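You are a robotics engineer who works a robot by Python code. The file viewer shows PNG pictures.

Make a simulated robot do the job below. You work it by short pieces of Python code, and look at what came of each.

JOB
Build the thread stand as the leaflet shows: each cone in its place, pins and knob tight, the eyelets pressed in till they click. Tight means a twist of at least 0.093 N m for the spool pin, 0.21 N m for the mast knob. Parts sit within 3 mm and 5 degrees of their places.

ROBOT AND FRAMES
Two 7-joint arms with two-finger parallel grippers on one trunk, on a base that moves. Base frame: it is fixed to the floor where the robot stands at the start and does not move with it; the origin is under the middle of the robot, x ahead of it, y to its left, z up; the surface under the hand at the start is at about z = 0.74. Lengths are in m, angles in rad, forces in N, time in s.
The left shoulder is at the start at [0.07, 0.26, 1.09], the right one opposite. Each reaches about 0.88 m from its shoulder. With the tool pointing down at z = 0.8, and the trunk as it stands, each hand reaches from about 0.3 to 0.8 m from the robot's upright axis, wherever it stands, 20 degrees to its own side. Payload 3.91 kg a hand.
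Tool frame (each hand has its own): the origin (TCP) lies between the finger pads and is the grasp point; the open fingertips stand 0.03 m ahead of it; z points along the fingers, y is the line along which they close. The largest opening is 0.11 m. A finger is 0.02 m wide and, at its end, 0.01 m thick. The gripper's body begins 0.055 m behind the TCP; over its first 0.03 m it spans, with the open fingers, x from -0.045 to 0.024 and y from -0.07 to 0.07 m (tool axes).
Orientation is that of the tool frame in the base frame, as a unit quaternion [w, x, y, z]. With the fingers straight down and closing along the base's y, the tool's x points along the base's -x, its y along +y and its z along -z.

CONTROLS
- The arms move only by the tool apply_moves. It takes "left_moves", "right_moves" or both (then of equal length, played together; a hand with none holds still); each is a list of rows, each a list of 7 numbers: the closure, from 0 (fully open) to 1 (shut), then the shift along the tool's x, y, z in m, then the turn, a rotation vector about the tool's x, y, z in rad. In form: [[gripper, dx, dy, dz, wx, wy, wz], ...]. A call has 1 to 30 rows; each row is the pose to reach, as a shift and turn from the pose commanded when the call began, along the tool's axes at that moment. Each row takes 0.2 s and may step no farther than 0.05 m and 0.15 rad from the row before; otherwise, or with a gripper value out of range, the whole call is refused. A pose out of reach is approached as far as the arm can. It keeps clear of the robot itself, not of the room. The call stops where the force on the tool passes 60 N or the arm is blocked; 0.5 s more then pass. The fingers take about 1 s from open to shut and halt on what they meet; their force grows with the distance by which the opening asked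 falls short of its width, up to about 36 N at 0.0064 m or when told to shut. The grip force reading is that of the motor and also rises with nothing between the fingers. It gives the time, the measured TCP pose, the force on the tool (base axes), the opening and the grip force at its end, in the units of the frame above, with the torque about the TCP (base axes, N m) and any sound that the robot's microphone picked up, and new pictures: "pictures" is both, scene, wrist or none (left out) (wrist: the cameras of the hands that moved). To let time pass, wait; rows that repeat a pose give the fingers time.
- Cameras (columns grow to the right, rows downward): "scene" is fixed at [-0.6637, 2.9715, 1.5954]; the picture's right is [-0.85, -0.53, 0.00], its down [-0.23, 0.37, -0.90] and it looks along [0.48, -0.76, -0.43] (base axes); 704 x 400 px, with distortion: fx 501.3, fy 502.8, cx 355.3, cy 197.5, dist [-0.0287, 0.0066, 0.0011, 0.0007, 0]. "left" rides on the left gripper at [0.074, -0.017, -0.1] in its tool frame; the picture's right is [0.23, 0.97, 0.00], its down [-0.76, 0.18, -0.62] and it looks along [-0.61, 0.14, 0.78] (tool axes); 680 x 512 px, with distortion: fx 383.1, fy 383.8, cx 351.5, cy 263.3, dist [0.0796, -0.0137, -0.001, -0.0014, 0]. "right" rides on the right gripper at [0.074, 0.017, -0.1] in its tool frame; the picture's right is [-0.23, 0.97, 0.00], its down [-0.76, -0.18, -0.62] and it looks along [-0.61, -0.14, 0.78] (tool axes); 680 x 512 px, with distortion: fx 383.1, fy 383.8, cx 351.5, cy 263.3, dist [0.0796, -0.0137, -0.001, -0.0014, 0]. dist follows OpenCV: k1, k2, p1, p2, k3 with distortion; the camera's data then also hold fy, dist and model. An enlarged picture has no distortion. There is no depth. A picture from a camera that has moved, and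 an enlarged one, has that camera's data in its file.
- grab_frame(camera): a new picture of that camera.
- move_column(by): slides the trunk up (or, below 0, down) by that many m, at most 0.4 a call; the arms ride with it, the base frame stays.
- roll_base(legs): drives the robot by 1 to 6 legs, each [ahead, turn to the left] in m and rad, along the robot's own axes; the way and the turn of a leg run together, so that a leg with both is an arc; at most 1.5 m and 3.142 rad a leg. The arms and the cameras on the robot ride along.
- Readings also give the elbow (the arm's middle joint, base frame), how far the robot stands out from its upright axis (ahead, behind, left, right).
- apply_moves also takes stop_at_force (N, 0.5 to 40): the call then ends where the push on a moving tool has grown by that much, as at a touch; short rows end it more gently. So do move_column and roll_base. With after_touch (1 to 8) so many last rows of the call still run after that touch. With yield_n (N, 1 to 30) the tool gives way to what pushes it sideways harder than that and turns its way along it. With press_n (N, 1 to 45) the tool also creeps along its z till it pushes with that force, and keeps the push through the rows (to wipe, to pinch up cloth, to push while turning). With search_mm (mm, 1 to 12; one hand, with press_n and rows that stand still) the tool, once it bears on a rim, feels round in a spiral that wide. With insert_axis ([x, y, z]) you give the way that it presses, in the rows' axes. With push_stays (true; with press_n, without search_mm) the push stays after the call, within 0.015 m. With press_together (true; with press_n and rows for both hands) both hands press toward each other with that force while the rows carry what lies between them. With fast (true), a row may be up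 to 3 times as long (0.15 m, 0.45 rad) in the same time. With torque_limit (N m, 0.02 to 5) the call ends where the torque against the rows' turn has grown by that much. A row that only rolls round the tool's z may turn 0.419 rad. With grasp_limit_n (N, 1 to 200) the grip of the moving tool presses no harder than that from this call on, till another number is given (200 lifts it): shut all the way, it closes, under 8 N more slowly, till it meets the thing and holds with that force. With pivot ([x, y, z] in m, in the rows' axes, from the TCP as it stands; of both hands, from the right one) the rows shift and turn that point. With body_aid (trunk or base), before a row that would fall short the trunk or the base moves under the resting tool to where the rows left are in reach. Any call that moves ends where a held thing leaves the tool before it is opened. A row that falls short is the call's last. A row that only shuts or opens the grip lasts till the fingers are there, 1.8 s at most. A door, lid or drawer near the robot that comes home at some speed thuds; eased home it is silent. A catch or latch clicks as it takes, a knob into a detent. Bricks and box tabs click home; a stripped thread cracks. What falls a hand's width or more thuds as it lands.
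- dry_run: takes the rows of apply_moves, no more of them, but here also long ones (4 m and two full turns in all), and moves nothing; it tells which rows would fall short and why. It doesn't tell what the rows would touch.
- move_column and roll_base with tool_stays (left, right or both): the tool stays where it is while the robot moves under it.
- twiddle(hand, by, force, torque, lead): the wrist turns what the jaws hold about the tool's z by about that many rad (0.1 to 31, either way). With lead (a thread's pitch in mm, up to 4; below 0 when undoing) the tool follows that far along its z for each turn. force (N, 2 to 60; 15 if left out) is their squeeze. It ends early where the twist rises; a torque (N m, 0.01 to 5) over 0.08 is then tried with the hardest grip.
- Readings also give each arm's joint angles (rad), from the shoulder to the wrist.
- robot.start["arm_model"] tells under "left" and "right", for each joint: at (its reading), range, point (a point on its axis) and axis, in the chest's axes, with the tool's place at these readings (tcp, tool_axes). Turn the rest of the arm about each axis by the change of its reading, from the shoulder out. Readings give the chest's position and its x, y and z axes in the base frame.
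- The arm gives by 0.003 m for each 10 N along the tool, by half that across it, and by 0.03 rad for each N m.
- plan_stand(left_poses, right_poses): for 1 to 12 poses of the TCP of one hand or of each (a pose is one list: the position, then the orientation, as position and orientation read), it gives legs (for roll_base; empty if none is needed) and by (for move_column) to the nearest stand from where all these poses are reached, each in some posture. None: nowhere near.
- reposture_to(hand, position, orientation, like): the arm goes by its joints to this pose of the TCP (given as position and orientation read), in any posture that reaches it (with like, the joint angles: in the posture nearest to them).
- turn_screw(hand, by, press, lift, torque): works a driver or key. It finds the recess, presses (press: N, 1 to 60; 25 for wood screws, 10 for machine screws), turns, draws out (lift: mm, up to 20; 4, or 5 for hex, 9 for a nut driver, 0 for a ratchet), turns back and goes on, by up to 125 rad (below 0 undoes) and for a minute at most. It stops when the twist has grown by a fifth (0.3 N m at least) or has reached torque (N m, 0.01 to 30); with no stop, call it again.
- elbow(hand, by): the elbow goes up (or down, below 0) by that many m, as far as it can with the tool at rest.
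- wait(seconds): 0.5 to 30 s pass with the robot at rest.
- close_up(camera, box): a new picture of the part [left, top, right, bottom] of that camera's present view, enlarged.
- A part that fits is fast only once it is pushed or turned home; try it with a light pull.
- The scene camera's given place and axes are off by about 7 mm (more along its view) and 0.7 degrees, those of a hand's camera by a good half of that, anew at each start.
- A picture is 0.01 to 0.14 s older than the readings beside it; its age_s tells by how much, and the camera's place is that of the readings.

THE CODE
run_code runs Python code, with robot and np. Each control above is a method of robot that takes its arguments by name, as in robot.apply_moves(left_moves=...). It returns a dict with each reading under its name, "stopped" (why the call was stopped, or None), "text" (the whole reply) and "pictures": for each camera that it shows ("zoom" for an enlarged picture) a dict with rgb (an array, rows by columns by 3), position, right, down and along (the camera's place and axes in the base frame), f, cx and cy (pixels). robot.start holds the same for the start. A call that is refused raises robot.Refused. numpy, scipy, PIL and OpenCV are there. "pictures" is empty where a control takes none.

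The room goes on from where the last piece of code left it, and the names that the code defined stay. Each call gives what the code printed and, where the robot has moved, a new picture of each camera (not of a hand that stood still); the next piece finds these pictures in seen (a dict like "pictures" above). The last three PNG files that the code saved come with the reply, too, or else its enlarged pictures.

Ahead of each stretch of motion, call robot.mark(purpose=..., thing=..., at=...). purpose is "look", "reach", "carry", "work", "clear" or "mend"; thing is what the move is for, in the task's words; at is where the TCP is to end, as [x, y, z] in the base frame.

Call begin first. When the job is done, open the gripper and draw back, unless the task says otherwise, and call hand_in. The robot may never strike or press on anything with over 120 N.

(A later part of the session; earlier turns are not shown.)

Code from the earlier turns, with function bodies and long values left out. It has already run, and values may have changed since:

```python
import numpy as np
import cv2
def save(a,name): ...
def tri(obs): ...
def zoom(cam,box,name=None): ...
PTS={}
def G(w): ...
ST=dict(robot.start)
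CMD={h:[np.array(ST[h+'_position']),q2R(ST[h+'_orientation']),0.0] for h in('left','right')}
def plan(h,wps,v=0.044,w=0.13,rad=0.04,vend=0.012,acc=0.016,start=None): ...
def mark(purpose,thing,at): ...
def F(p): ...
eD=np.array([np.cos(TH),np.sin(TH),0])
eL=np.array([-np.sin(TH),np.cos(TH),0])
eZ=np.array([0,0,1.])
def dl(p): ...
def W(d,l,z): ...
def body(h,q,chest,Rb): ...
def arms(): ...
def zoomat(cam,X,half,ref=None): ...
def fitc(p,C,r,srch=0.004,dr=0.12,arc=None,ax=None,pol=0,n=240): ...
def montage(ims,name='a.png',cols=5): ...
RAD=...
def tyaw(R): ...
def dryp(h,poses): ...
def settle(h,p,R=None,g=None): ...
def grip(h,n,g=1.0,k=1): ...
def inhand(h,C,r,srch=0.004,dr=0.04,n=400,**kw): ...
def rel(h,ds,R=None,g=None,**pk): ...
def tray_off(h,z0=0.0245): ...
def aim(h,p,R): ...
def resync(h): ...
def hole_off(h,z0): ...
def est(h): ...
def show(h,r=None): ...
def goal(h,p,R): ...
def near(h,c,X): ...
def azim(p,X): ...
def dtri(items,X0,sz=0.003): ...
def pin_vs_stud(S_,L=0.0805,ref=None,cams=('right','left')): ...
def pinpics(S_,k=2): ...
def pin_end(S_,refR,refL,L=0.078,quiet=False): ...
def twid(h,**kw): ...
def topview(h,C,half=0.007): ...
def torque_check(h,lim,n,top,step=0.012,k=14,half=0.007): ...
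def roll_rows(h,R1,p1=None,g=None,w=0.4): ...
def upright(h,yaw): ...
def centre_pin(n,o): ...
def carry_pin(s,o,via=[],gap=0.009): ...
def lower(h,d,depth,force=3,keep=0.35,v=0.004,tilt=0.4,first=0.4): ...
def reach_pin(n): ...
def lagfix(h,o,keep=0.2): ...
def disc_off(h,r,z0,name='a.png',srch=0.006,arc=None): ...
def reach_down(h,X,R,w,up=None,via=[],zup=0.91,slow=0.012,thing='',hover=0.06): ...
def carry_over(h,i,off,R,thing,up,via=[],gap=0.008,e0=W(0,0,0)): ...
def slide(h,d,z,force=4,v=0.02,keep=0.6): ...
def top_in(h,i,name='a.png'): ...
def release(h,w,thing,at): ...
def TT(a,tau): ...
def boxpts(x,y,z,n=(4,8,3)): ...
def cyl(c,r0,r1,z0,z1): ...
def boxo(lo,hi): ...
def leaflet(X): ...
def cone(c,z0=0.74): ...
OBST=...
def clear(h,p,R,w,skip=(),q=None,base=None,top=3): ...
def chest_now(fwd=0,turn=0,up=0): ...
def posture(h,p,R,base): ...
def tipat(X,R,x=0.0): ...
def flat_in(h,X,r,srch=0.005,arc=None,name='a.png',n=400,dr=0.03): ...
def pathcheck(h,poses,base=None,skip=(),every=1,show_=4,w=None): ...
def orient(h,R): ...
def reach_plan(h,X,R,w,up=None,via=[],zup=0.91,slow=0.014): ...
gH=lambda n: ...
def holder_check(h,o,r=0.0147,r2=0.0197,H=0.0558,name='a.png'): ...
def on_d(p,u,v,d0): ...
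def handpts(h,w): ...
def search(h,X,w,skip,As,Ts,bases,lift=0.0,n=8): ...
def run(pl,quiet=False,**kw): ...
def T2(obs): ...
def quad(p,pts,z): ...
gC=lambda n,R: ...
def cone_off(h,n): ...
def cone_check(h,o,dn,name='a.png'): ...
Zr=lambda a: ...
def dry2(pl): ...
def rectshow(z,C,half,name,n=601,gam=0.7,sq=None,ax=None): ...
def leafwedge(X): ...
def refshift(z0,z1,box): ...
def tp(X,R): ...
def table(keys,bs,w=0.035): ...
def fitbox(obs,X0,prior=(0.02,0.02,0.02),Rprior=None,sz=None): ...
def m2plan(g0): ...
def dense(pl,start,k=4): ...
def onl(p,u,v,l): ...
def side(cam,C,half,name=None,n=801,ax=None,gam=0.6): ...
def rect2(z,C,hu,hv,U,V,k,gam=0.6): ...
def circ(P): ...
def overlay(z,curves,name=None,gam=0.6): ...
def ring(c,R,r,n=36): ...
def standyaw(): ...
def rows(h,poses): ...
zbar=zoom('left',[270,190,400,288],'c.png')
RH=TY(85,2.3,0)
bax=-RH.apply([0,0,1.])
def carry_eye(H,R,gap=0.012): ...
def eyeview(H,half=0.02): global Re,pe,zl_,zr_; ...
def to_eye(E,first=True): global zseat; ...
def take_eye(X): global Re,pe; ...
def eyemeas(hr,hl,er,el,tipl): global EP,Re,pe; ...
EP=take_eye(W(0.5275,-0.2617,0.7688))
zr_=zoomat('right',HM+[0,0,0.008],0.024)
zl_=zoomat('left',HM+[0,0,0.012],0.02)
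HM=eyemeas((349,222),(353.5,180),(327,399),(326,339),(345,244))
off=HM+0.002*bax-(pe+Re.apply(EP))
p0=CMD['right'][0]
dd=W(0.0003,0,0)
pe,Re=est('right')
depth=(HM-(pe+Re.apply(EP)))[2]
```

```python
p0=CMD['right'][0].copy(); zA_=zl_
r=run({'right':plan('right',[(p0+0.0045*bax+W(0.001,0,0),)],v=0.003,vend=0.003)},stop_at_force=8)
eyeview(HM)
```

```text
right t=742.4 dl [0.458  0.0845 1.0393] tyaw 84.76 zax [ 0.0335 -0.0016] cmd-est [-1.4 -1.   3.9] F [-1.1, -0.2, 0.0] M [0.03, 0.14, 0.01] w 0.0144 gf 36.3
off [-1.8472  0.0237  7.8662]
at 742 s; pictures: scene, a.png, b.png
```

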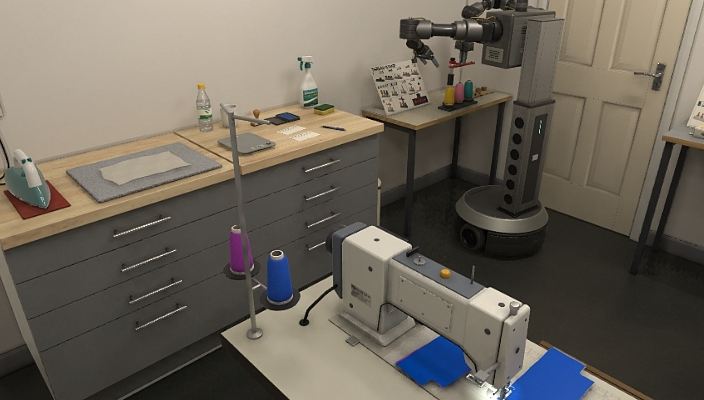

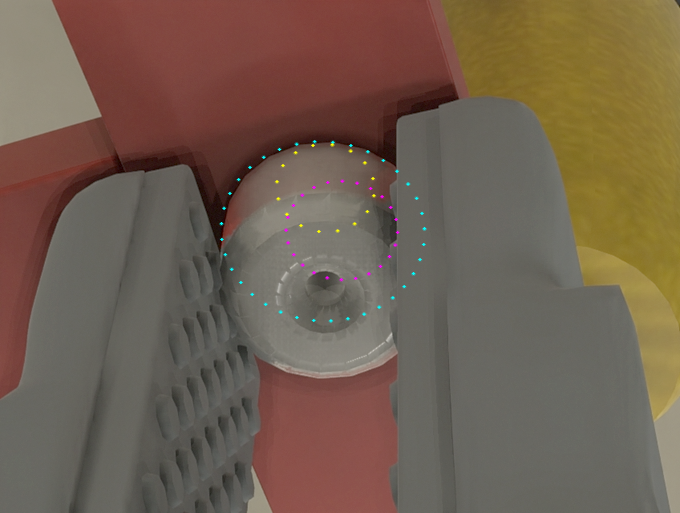

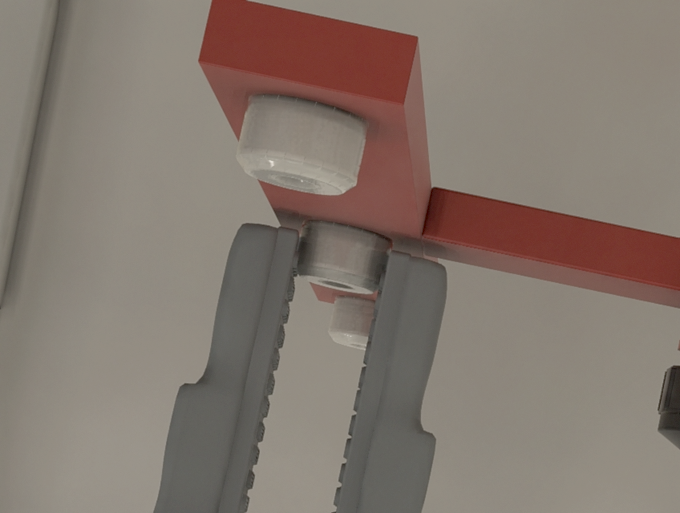

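```python
OBST['eyeM']=cyl((0.459,0.085),0.008,0.008,1.0,1.016)
p0,R0_,g=CMD['right']; PF=W(0.53,-0.11,1.13); RF=TT(100,15)
pl=plan('right',[(p0+[0,0,0.04],None,G(0.034)),(W(0.48,0.0,1.115),None,G(0.07)),(PF,RF,G(0.1))],rad=0.03,start=(p0,R0_,G(0.03)))
c=pathcheck('right',pl[2:],skip=('table',)); ok=dryp('right',pl)
print(min(clear('right',p,R,0.11*(1-g),('table',),top=1)[0] for p,R,g in dense(pl,(p0,R0_,G(0.03)),3)[4:]))
assert ok and c>20
release('right',0.03,'eyelet',PF)
r=run({'right':pl}); arms()
zf1=zoom('left',[250,0,470,300],'a.png'); zf2=zoom('scene',[425,50,490,118],'b.png'); zf3=zoom('left',[275,195,405,293],'c.png')
```

```text
right min joint margin 0.38 [(51, 'knob', 'finger', [0.47, 0.03, 1.1]), (62, 'bar', 'finger', [0.47, 0.03, 1.1]), (62, 'hub', 'finger', [0.47, 0.03, 1.1]), (65, 'eyeM', 'finger', [0.47, 0.03, 1.1])]
right every row is in reach
(30, 'knob', 'finger')
right t=745.4 dl [ 0.5324 -0.1111  1.1261] tyaw 99.82 zax [-0.043   0.2566] cmd-est [-2.4  1.1  3.9] F [0.4, 0.0, -0.5] M [0.02, 0.01, 0.01] w 0.1032 gf 0.1
left q [1.691, 1.166, -1.808, 2.07, -0.763, 0.431, 1.07] elbow dl [0.3558 0.7237 1.2728] tcp dl [0.4984 0.3607 1.0491]
right q [2.068, 0.497, -2.037, 1.604, -1.129, 0.614, 0.827] elbow dl [ 0.3266 -0.297   1.4144] tcp dl [ 0.5323 -0.111   1.1255]
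chest [0.0572, 0.1661, 1.2604] base [0.0579, 0.1636, -0.407] out [0.628, 0.284, 0.67, 0.496]
at 745 s; pictures: scene, right, a.png, b.png, c.png
```

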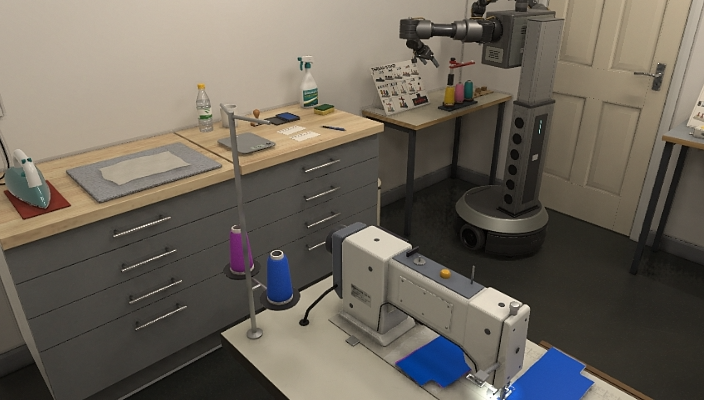

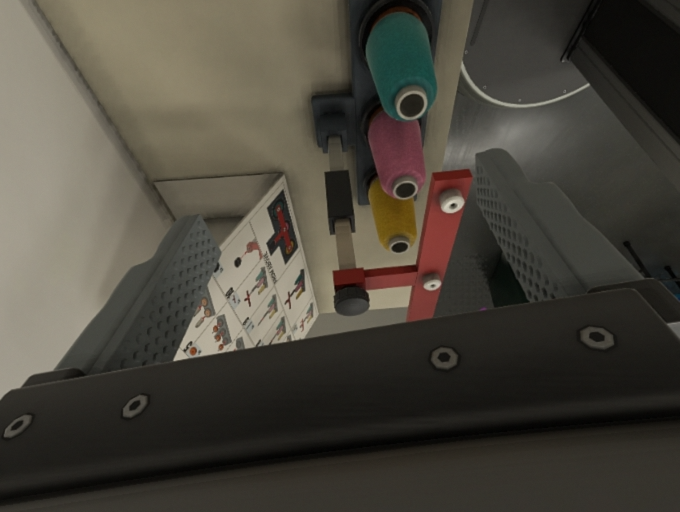

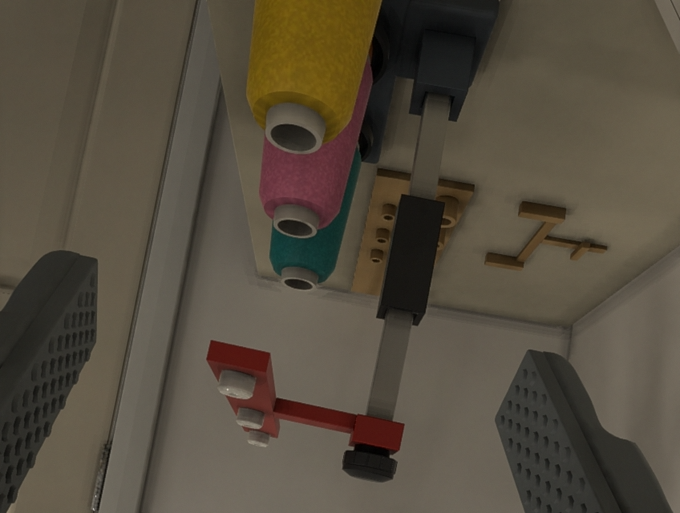

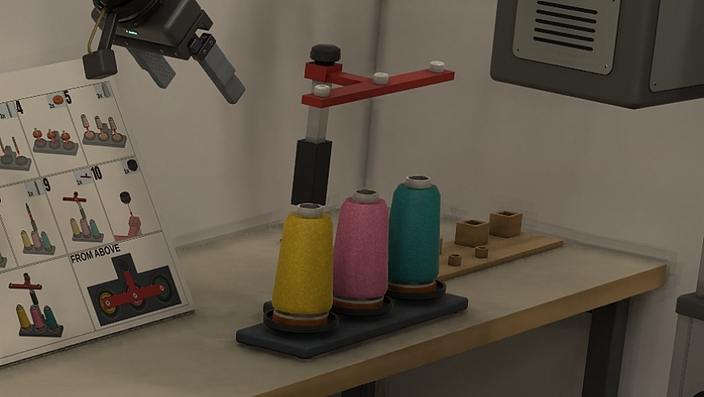

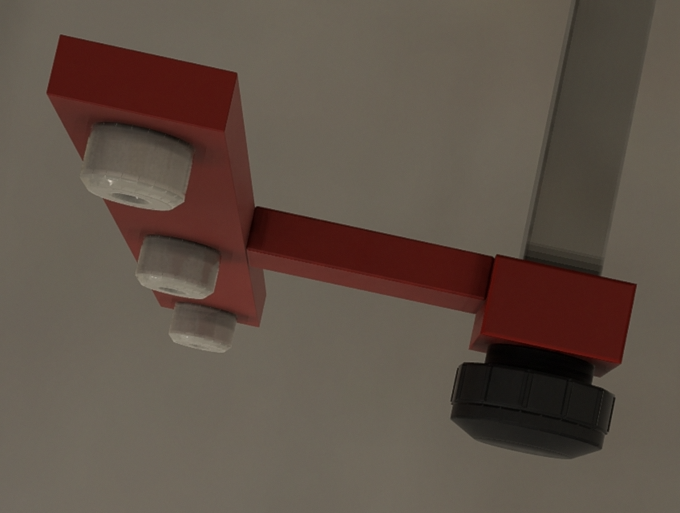

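```python
zq1=zoom('right',[320,160,500,320],'a.png'); zq2=zoom('right',[300,0,470,260],'b.png')
zq3=zoom('left',[300,0,470,200],'c.png')
```

```text
at 745 s; pictures: a.png, b.png, c.png
```

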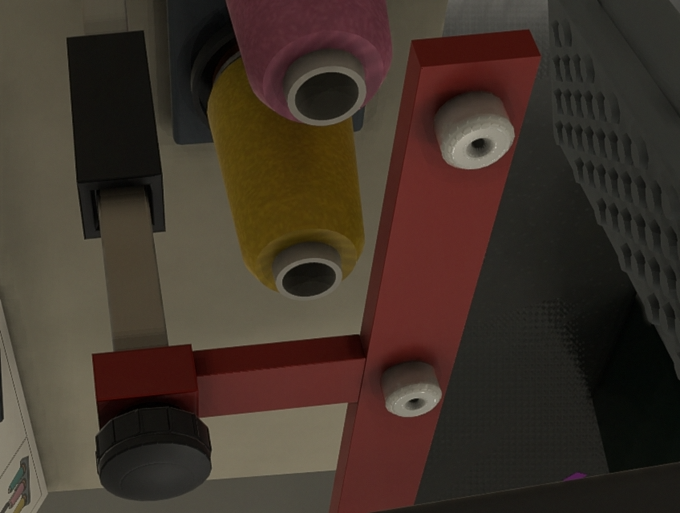

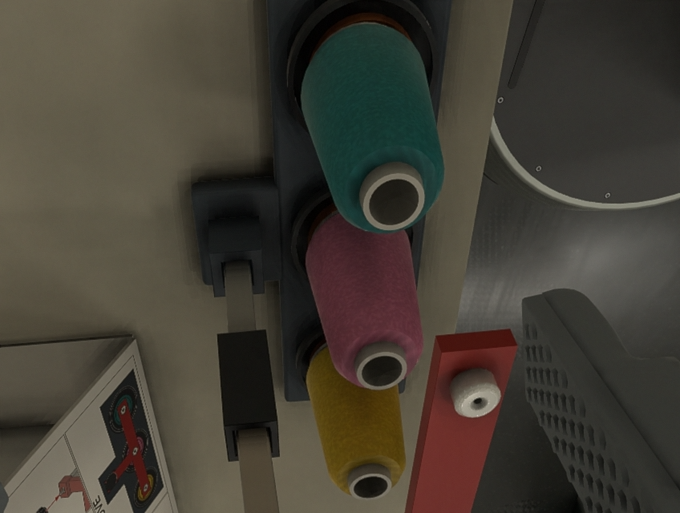

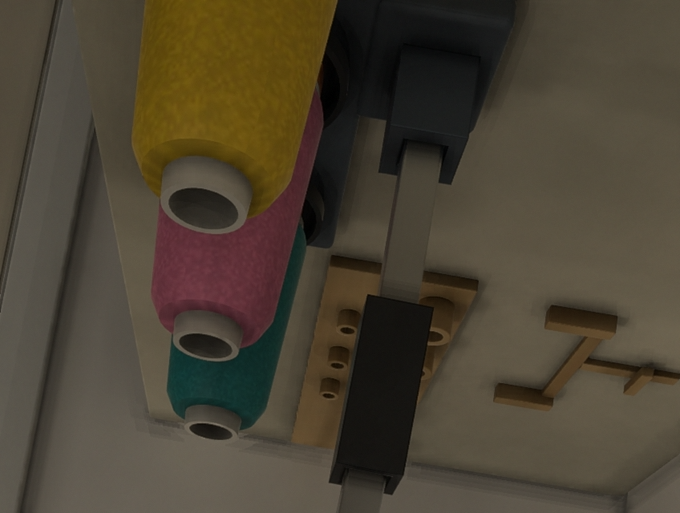

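```python
print('teal',T2([(zq2,393,202),(zq3,211,430)]))
print('pink',T2([(zq2,382,370),(zq3,205,345)]))
print('yellow',T2([(zq2,371,486),(zq3,203,209)]))
print('eye R',T2([(zq1,479,146),(zf3,199,346)]))
print('eye M',T2([(zq1,414,402),(zf3,173,291)]))
print('eye L',onl(zf3,131,198,0.185))
print('socket',quad(zq3,[(387,122),(468,135),(452,183),(379,171)],0.794))
print('sleeve top',T2([(zq1,84,238),(zq3,403,477)]),T2([(zq1,165,231),(zq3,337,463)]),quad(zq1,[(78,183),(161,175),(165,231),(84,238)],0.9336))
print('hub',[onl(zf3,u,v,0.098) for u,v in [(495,255),(636,285),(621,363),(483,334)]])
print('knob before/after',[np.round(onl(zbar,u,v,0.099),4) for u,v in [(519,392),(561,402),(604,408)]],[np.round(onl(zf3,u,v,0.099),4) for u,v in [(490,366),(533,376),(577,384)]])
a=rect2(zbar,W(0.531,0.099,1.02),0.025,0.022,eD,eZ,12000,0.45); b=rect2(zf3,W(0.531,0.099,1.02),0.025,0.022,eD,eZ,12000,0.45); montage([a,b],'a.png')
```

```text
teal (array([ 0.4641, -0.0159,  0.8882]), [0.0001, 0.0001])
pink (array([0.4631, 0.0819, 0.8885]), [0.0001, 0.0001])
yellow (array([0.4645, 0.1798, 0.8887]), [0.0003, 0.0003])
eye R (array([ 0.4545, -0.0163,  1.0152]), [0.0001, 0.0001])
eye M (array([0.457 , 0.0827, 1.0154]), [0.0, 0.0])
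eye L [0.4599 0.185  1.0159]
socket (array([0.5379, 0.0868, 0.794 ]), array([31.8, 32.6, 31.9, 31.7]), array([2.7, 0.6, 1.1, 0.3]))
sleeve top (array([0.549 , 0.0946, 0.9339]), [0.0003, 0.0003]) (array([0.5225, 0.0953, 0.933 ]), [0.0005, 0.0005]) (array([0.5353, 0.0817, 0.9336]), array([25.8, 26. , 26.1, 26.7]), array([-1.4,  1.3,  0.2,  0.5]))
hub [array([0.5188, 0.098 , 1.0003]), array([0.5467, 0.098 , 1.0016]), array([0.5461, 0.098 , 1.0171]), array([0.5189, 0.098 , 1.0159])]
knob before/after [array([0.5219, 0.099 , 1.0222]), array([0.5302, 0.099 , 1.0228]), array([0.5385, 0.099 , 1.0226])] [array([0.5212, 0.099 , 1.0219]), array([0.5296, 0.099 , 1.0224]), array([0.5382, 0.099 , 1.0226])]
at 745 s; pictures: a.png
```

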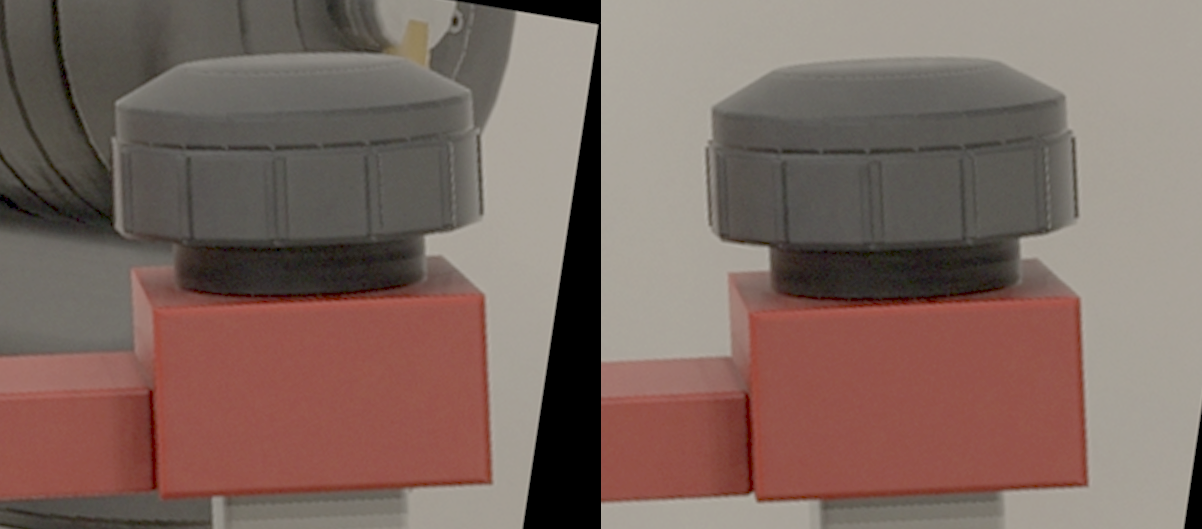

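```python
ims=[]; ZC={}
for nm,c in [('yel',(0.4642,0.1831)),('pink',(0.4637,0.0831)),('teal',(0.4632,-0.0169))]:
    for cam in('right','left'):
        C=W(c[0],c[1],0.8885); z=zoomat(cam,C,0.02); ZC[nm,cam]=z
        ims.append(rectshow(z,C,0.02,None,n=401,sq=0.026))
montage(ims[0::2]+ims[1::2],'a.png',3)
```

```text
at 745 s; pictures: a.png
```

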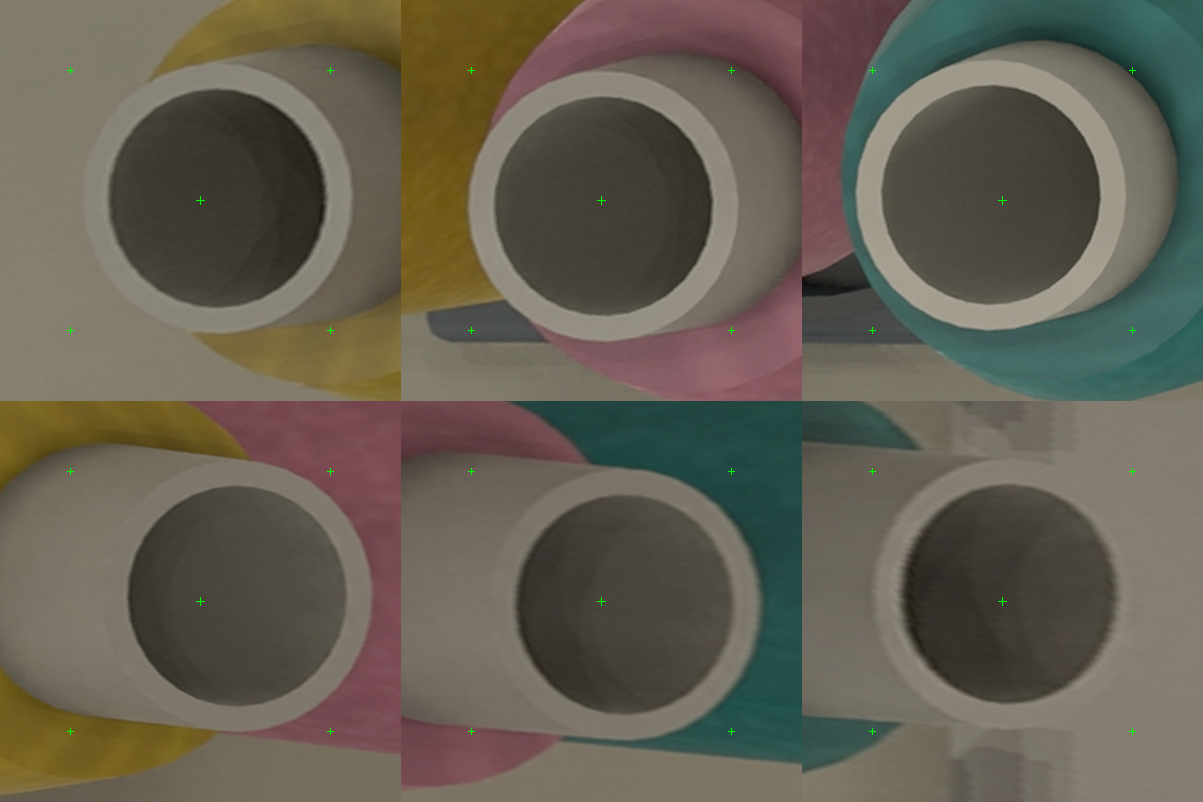

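```python
print({k:np.round(dl(v),4).tolist() for k,v in PTS.items()}); print(RAD)
ims=[]
for cam in('right','left'):
    C=W(0.539,0.0824,0.794); z=zoomat(cam,C,0.028); ims.append(rectshow(z,C,0.025,None,n=501,sq=0.032,gam=0.45))
montage(ims,'a.png')
ims=[]
for c in [(0.4642,0.1831),(0.4637,0.0831),(0.4632,-0.0169)]:
    C=W(c[0],c[1],0.768); z=zoomat('right',C,0.055); ims.append(rectshow(z,C,0.05,None,n=501,gam=0.4))
montage(ims,'b.png')
```

```text
{'A1': [0.6654, -0.0766, 0.7617], 'A2': [0.665, -0.1765, 0.7618], 'A3': [0.6645, -0.2763, 0.7617], 'Asq': [0.74, -0.1766, 0.7687], 'H1': [0.4545, 0.4472, 0.7959], 'H2': [0.5446, 0.3043, 0.7959], 'H3': [0.6261, 0.074, 0.7959], 'N1': [0.581, -0.1222, 0.8333], 'N2': [0.5802, -0.1772, 0.8333], 'N3': [0.5796, -0.2324, 0.8331], 'P1': [0.6112, -0.0038, 0.7498], 'P2': [0.7673, -0.3416, 0.7498], 'P3': [0.4361, -0.1275, 0.7498], 'T1': [0.5508, 0.4947, 0.7436], 'T2': [0.4459, 0.5378, 0.7436], 'T3': [0.7416, 0.0143, 0.7436], 'pink': [0.4435, 0.3663, 0.8559], 'teal': [0.5532, 0.3993, 0.8558], 'yel': [0.6611, -0.3736, 0.8559], 'B2': [0.4636, 0.0831, 0.7627], 'B1': [0.4641, 0.183, 0.7627], 'B3': [0.4632, -0.0169, 0.7627], 'S1': [0.4642, 0.1831, 0.7749], 'S2': [0.4637, 0.0831, 0.7748], 'S3': [0.4632, -0.0169, 0.7748], 'R3': [0.7411, 0.0141, 0.75], 'R1': [0.553, 0.4839, 0.7277], 'top': [0.4633, -0.017, 0.8497], 'E1': [0.5304, -0.1531, 0.768], 'E2': [0.5297, -0.2075, 0.768], 'E3': [0.5284, -0.2632, 0.768], 'knob': [0.4295, 0.2719, 0.76], 'top1': [0.4642, 0.1831, 0.8497], 'top2': [0.4637, 0.0831, 0.8497], 'top3': [0.4632, -0.0169, 0.8497], 'M1': [0.573, -0.3078, 0.8872]}
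{'T1': 0.0036, 'T2': 0.0036, 'T3': 0.0036, 'H1': 0.0148, 'H2': 0.0148, 'H3': 0.0148, 'P1': 0.029, 'P2': 0.029, 'P3': 0.029, 'A1': 0.00437, 'A2': 0.00437, 'A3': 0.00437, 'teal': 0.0135, 'pink': 0.0135, 'yel': 0.0135, 'B1': 0.0142, 'B2': 0.0142, 'B3': 0.0142, 'S1': 0.002, 'S2': 0.002, 'S3': 0.002, 'N1': 0.0039, 'N2': 0.0039, 'N3': 0.0039, 'E1': 0.0065, 'E2': 0.0065, 'E3': 0.0065, 'top': 0.0039, 'top1': 0.0039, 'top2': 0.0039, 'top3': 0.0039}
at 745 s; pictures: a.png, b.png
```

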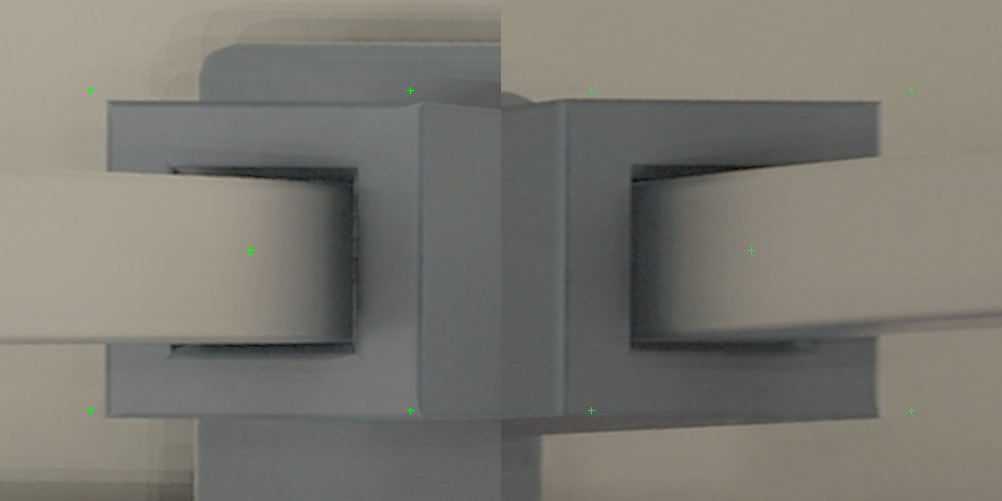

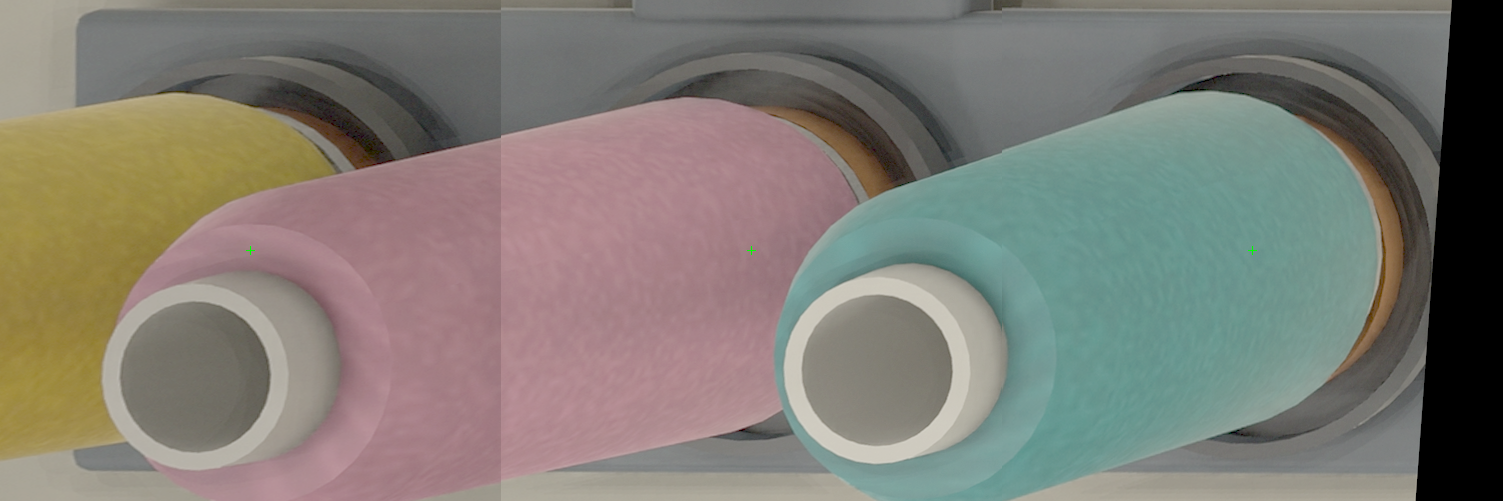

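```python
ims=[]; ZF={}
for nm,c in [('yel',(0.4634,0.1831)),('pink',(0.4629,0.0831)),('teal',(0.4624,-0.0169))]:
    C=W(c[0],c[1],0.770); Cz=C+W(0.018,-0.016,0); z=zoomat('right',Cz,0.03); ZF[nm]=z
    im=rect2(z,Cz,0.025,0.025,-eL,eD,12000,0.4)
    for rr,col in((0.025,(0,255,0)),(0.029,(255,255,0)),(0.039,(255,0,255))):
        for t in np.radians(np.arange(-110,40,5)):
            P=C+rr*(np.cos(t)*eD+np.sin(t)*eL)-Cz; cv2.circle(im,(int(300-P@eL*12000),int(300-P@eD*12000)),1,col,-1)
    ims.append(im)
montage(ims,'a.png'); montage([ZF[k]['rgb'] for k in ZF],'b.png')
z=zoom('scene',[440,92,482,116],'c.png')
```

```text
at 745 s; pictures: a.png, c.png
```

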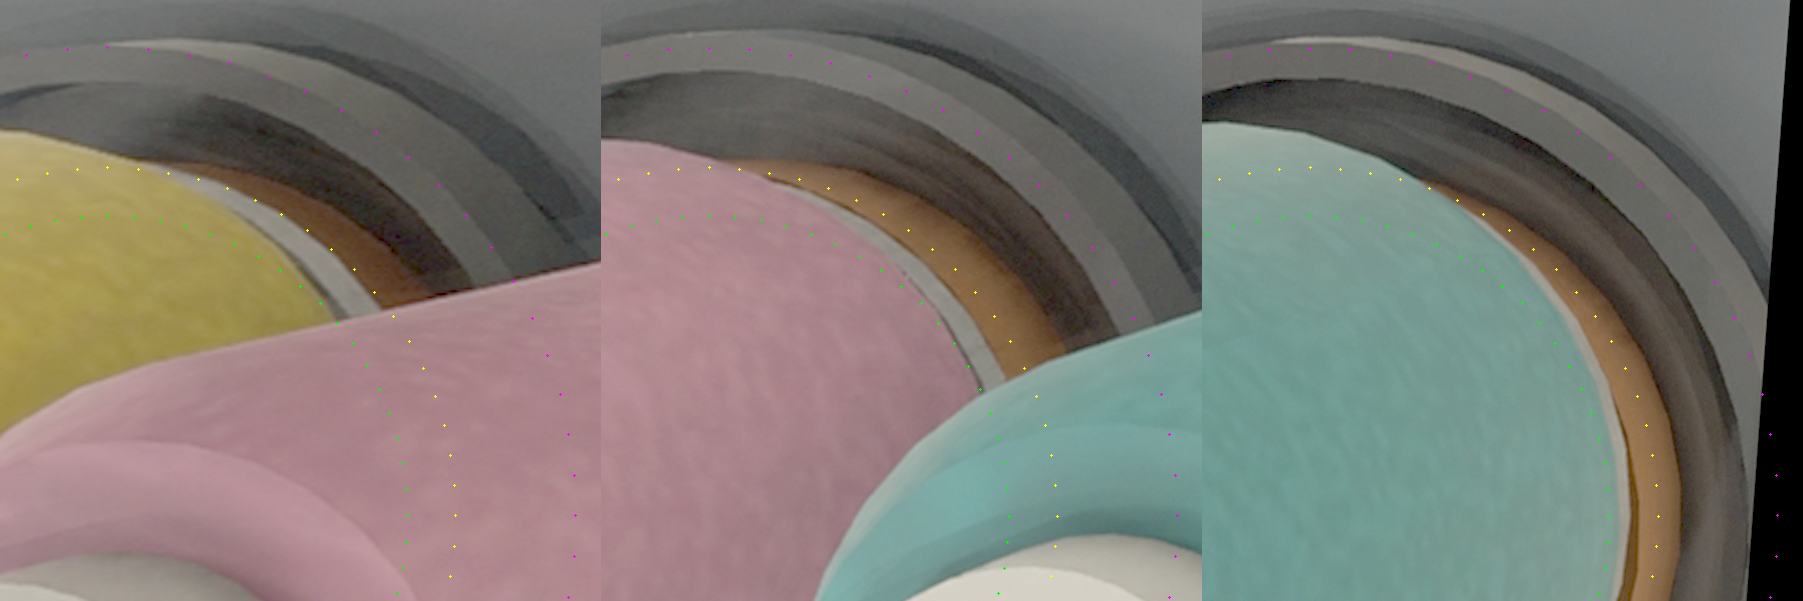

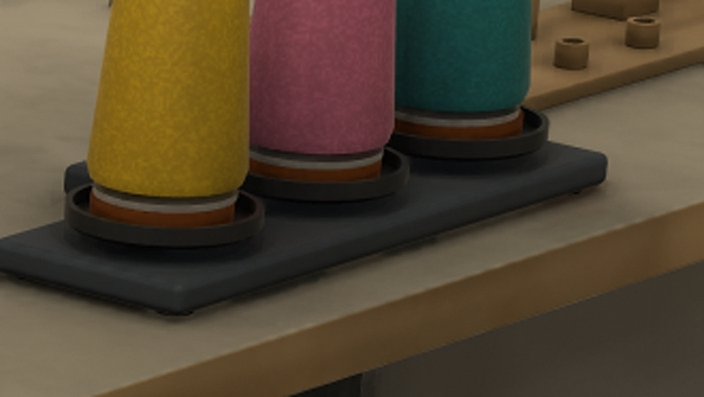

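```python
def conetop(nm='yel',c=(0.4642,0.1831),z=0.8892,cam='right'):
    C=W(c[0],c[1],z); zz=zoomat(cam,C,0.02); f=fitc(zz,C,0.0109,0.005,0.04,pol=1,n=400); return np.round((dl(f['C'])[:2]-c)*1000,2),round(f['r']*1000,2),f
for nm,c in [('yel',(0.4642,0.1831)),('pink',(0.4637,0.0831)),('teal',(0.4632,-0.0169))]:
    a=conetop(nm,c); b=conetop(nm,c,cam='left'); X,e=tri([(F(f['p']),*f['uv']) for f in(a[2],b[2])]); print(nm,a[:2],b[:2],'tri',np.round((dl(X)[:2]-c)*1000,2),round(X[2],4))
XC=W(0.4640,0.1805,0.848); B=chest_now()
for a,t in [(-90,45),(-90,55),(-90,65),(-80,55),(-100,55),(-110,55)]:
    R=TT(a,t); p=tp(XC,R); q,m=posture('left',p,R,B); print(a,t,round(m,2),clear('left',p,R,0.08,('yel1','pin1'),q,B,3),np.round(dl(body('left',q,*B)[0][2]),2))
```

```text
yel (array([ 0.35, -2.52]), np.float64(10.85)) (array([ 0.69, -2.48]), np.float64(10.92)) tri [ 0.52 -2.55] 0.8892
pink (array([-0.44, -0.83]), np.float64(10.88)) (array([-0.17, -0.76]), np.float64(10.86)) tri [-0.3  -0.85] 0.8892
teal (array([0.69, 0.72]), np.float64(10.9)) (array([0.92, 1.3 ]), np.float64(10.79)) tri [0.77 0.8 ] 0.889
-90 45 0.57 [(43, 'bar', 'body'), (54, 'eyeL', 'body'), (63, 'pink2', 'finger')] [0.41 0.61 1.09]
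-90 55 0.61 [(63, 'bar', 'body'), (63, 'pink2', 'finger'), (69, 'mast', 'finger')] [0.38 0.63 1.07]
-90 65 0.68 [(63, 'pink2', 'finger'), (66, 'table', 'cam'), (70, 'mast', 'finger')] [0.36 0.63 1.05]
-80 55 0.53 [(55, 'pink2', 'finger'), (61, 'bar', 'body'), (72, 'eyeL', 'body')] [0.36 0.63 1.05]
-100 55 0.71 [(56, 'pink2', 'finger'), (62, 'bar', 'body'), (62, 'mast', 'finger')] [0.4  0.61 1.08]
-110 55 0.8 [(48, 'pink2', 'finger'), (56, 'mast', 'finger'), (62, 'bar', 'body')] [0.43 0.59 1.1 ]
at 745 s; pictures: 1651_zoom.png, 1653_zoom.png, 1655_zoom.png
```

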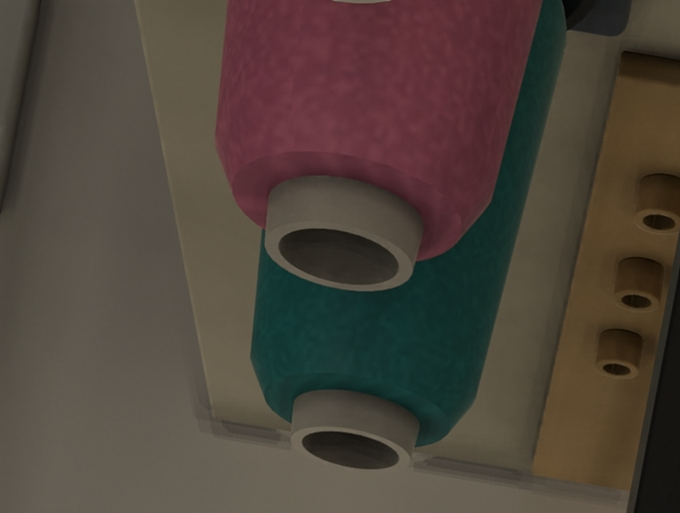

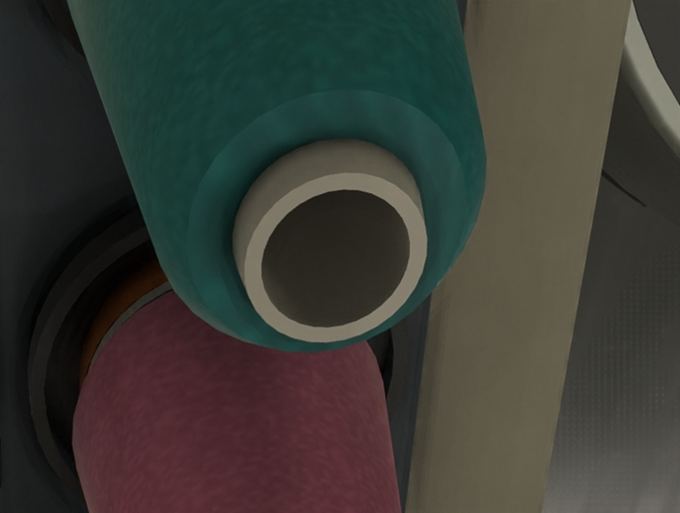

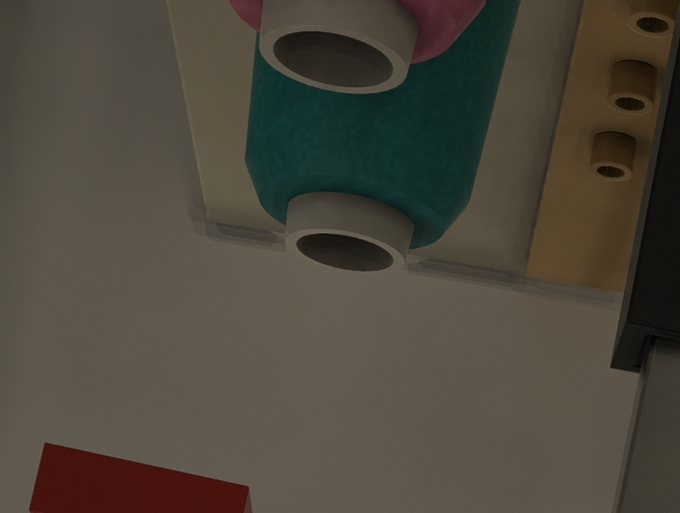

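```python
RC=TT(-92,50); XC=W(0.4647,0.1806,0.848); PC=tp(XC,RC); az=RC.apply([0,0,1.])
pl=plan('left',[(PC+W(0.004,0.085,0.04),orient('left',RC),G(0.08)),(PC+W(0,0.045,0.008),)],rad=0.04,vend=0.02)
pl+=plan('left',[(PC+W(0,0.012,0.001),None,G(0.075))],v=0.012,start=pl[-1])
c=pathcheck('left',pl,skip=('pin1',)); ok=dryp('left',pl); assert ok and c>8
mark('mend','yellow cone',PC)
r=run({'left':pl}); arms(); print(dl(PC-est('left')[0])*1000, conetop()[:2])
```

```text
left min joint margin 0.43 [(9, 'yel1', 'finger', [0.47, 0.21, 0.86]), (59, 'bar', 'body', [0.47, 0.21, 0.86]), (70, 'eyeL', 'body', [0.47, 0.21, 0.86]), (72, 'pink2', 'finger', [0.47, 0.21, 0.86])]
left every row is in reach
left t=748.6 dl [0.4626 0.2046 0.8602] tyaw -92.09 zax [-0.0293 -0.7636] cmd-est [2.6 1.8 0.4] F [-0.8, -0.8, -0.9] M [0.0, -0.03, 0.03] w 0.0752 gf 0.0
left q [1.178, 0.764, -1.885, 1.93, -0.297, -0.056, 1.005] elbow dl [0.4289 0.613  1.1391] tcp dl [0.4625 0.205  0.8596]
right q [2.07, 0.496, -2.037, 1.602, -1.131, 0.616, 0.826] elbow dl [ 0.3266 -0.297   1.4144] tcp dl [ 0.5322 -0.1113  1.1254]
chest [0.0568, 0.1659, 1.2584] base [0.0579, 0.1636, -0.407] out [0.626, 0.284, 0.575, 0.496]
[  2.6246 -10.2304  -0.6389] (array([ 0.46, -2.62]), np.float64(10.85))
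at 749 s; pictures: scene, right, left, 1662_zoom.png
```

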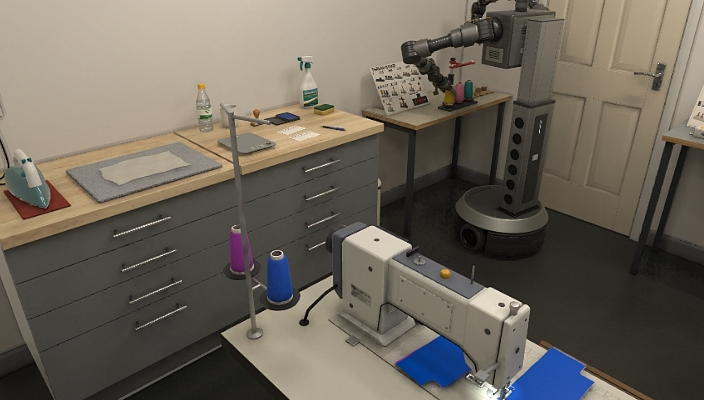

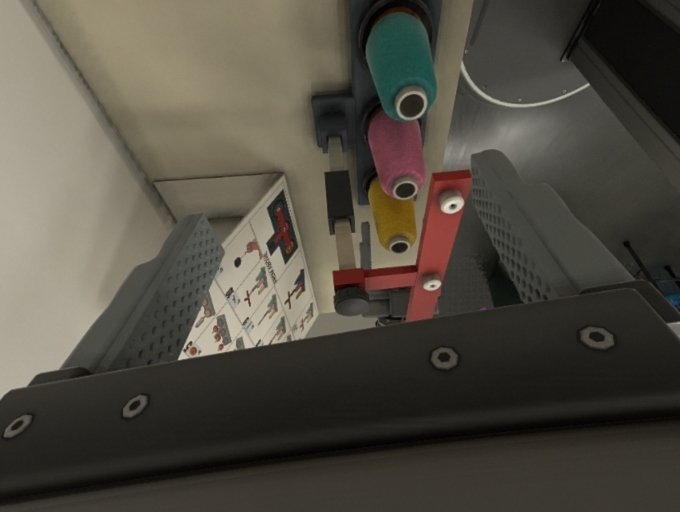

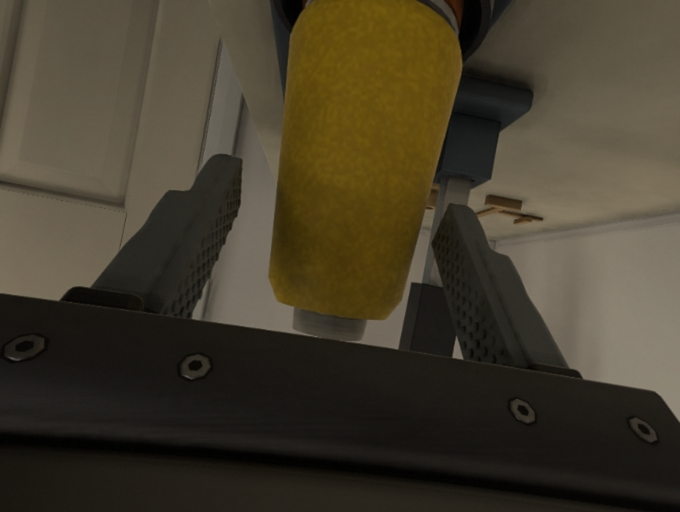

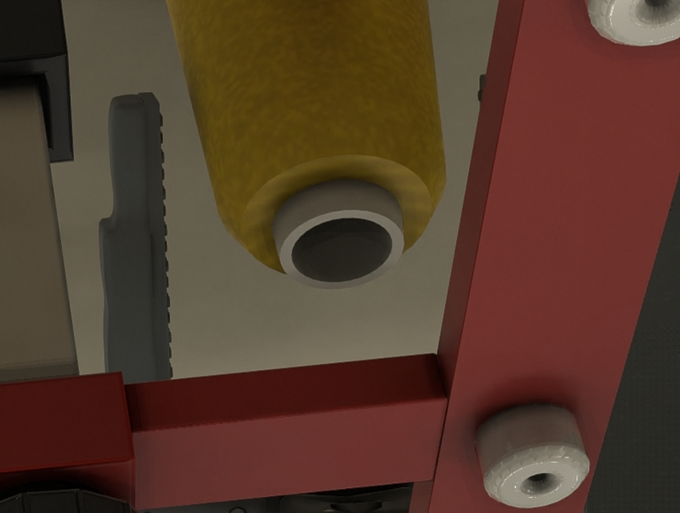

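```python
pe=est('left')[0]; p0,R0_,g=CMD['left']; dd=PC-pe+W(-0.001,-0.002,0)
r=run({'left':plan('left',[(p0+dd,None,G(0.064))],v=0.006,vend=0.004)},stop_at_force=4)
e=est('left')[0]-PC; print(dl(e)*1000)
assert not r['stopped'] and abs(dl(e)[0])<0.0025
grip('left',22); a=conetop(); print(a[:2]); save(a[2]['ov'],'a.png')
```

```text
left t=749.7 dl [0.4664 0.1916 0.861 ] tyaw -92.06 zax [-0.0292 -0.7641] cmd-est [ 0.4  2.6 -1.1] F [0.4, -0.1, 0.5] M [0.01, 0.02, 0.0] w 0.064 gf 0.1
[ 1.1976 -2.8272  1.4128]
left t=750.7 dl [0.4662 0.1913 0.8609] tyaw -92.06 zax [-0.0292 -0.7642] cmd-est [ 0.6  2.8 -1. ] F [-0.7, 0.8, -0.3] M [-0.02, 0.01, -0.02] w 0.0525 gf 19.6
(array([ 0.97, -2.94]), np.float64(10.88))
at 751 s; pictures: scene, left, a.png
```

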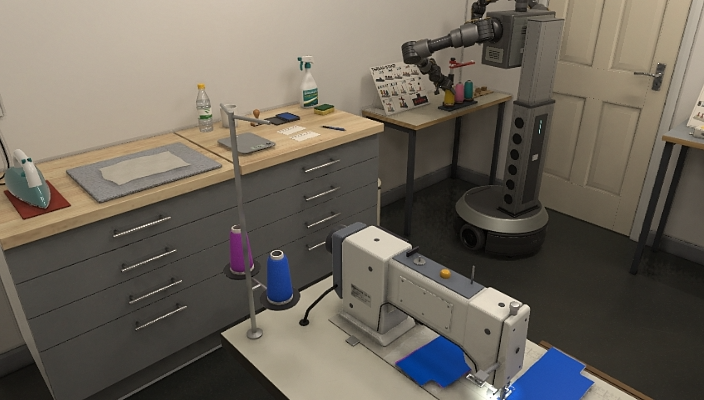

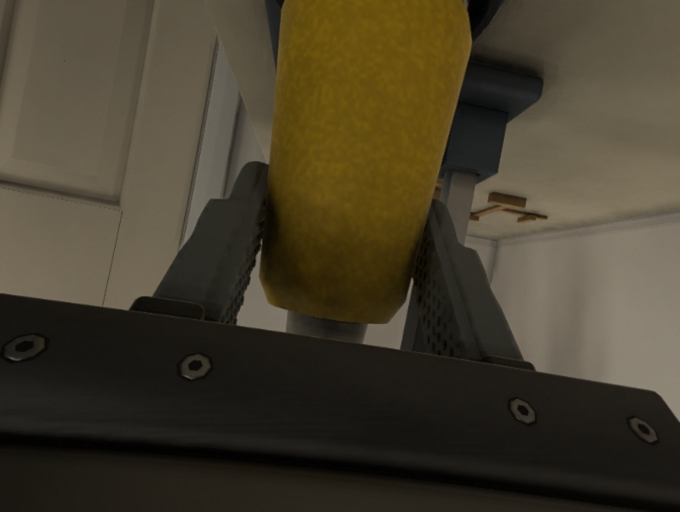

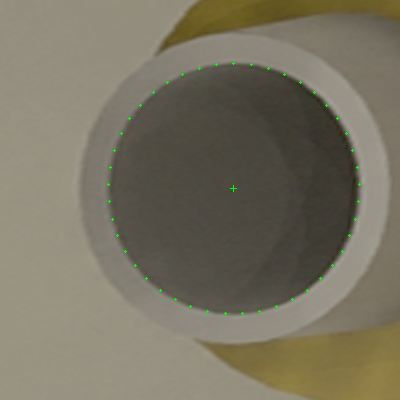

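```python
pg=est('left')[0]; p0=CMD['left'][0]; want=W(-0.0018,0.003,0)
mark('mend','yellow cone',pg+want)
r=run({'left':plan('left',[(p0+[0,0,0.004]+0.3*want,),(p0+[0,0,0.005]+0.8*want,)],v=0.003,rad=0.001,vend=0.002)},stop_at_force=6)
mv=est('left')[0]-pg; print('moved',dl(mv)*1000); a=conetop(z=0.8892+mv[2]); print(a[:2]); save(a[2]['ov'],'a.png')
```

```text
left t=751.6 dl [0.4643 0.195  0.8653] tyaw -92.11 zax [-0.0305 -0.7632] cmd-est [ 1.1  1.6 -0.3] F [0.3, -0.3, -0.9] M [0.0, -0.02, 0.01] w 0.0525 gf 19.0
moved [-1.9972  3.6809  4.3522]
(array([-0.36,  0.98]), np.float64(10.93))
at 752 s; pictures: scene, left, a.png
```

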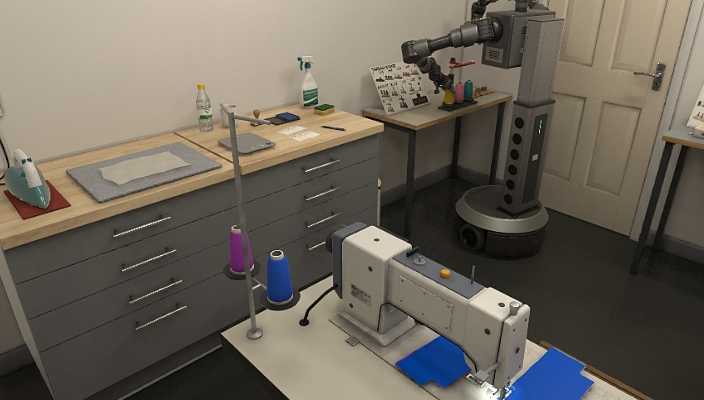

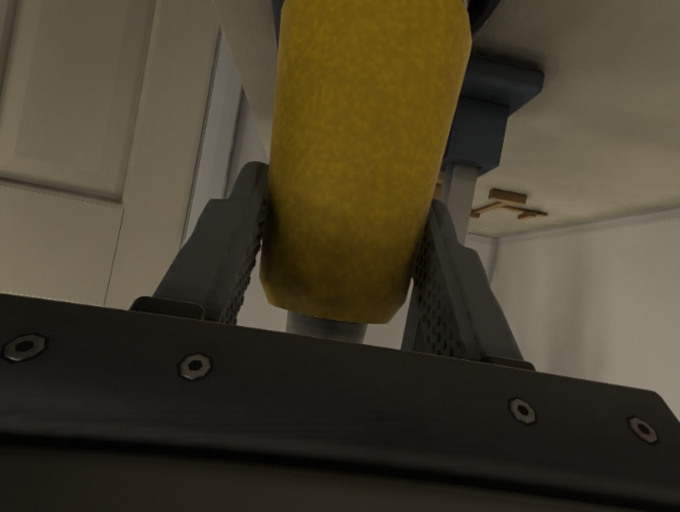

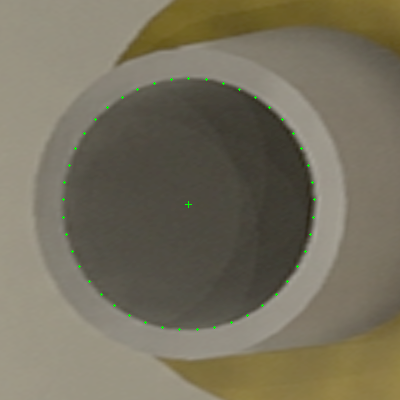

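```python
p0=CMD['left'][0]; dd=W(-0.0004,-0.0007,0)
r=run({'left':plan('left',[(p0+dd-[0,0,0.003],),(p0+dd-[0,0,0.008],)],v=0.002,rad=0.001,vend=0.002)},stop_at_force=2.5)
mv=est('left')[0]-pg; print('moved',dl(mv)*1000); a=conetop(); print(a[:2]); save(a[2]['ov'],'a.png')
```

```text
left t=753.1 dl [0.4642 0.1946 0.86  ] tyaw -92.03 zax [-0.0288 -0.7645] cmd-est [0.7 1.2 0. ] F [-0.1, -0.7, 0.0] M [-0.05, -0.04, 0.01] w 0.0525 gf 19.7
    stopped in row 5 (left hand): the force on the tool changed by as much as was asked; the commanded pose now lies on the row's line, as far along as the tool got
moved [-2.0017  3.3124 -0.8653]
(array([-0.39, -0.99]), np.float64(10.88))
at 753 s; pictures: scene, left, a.png
```

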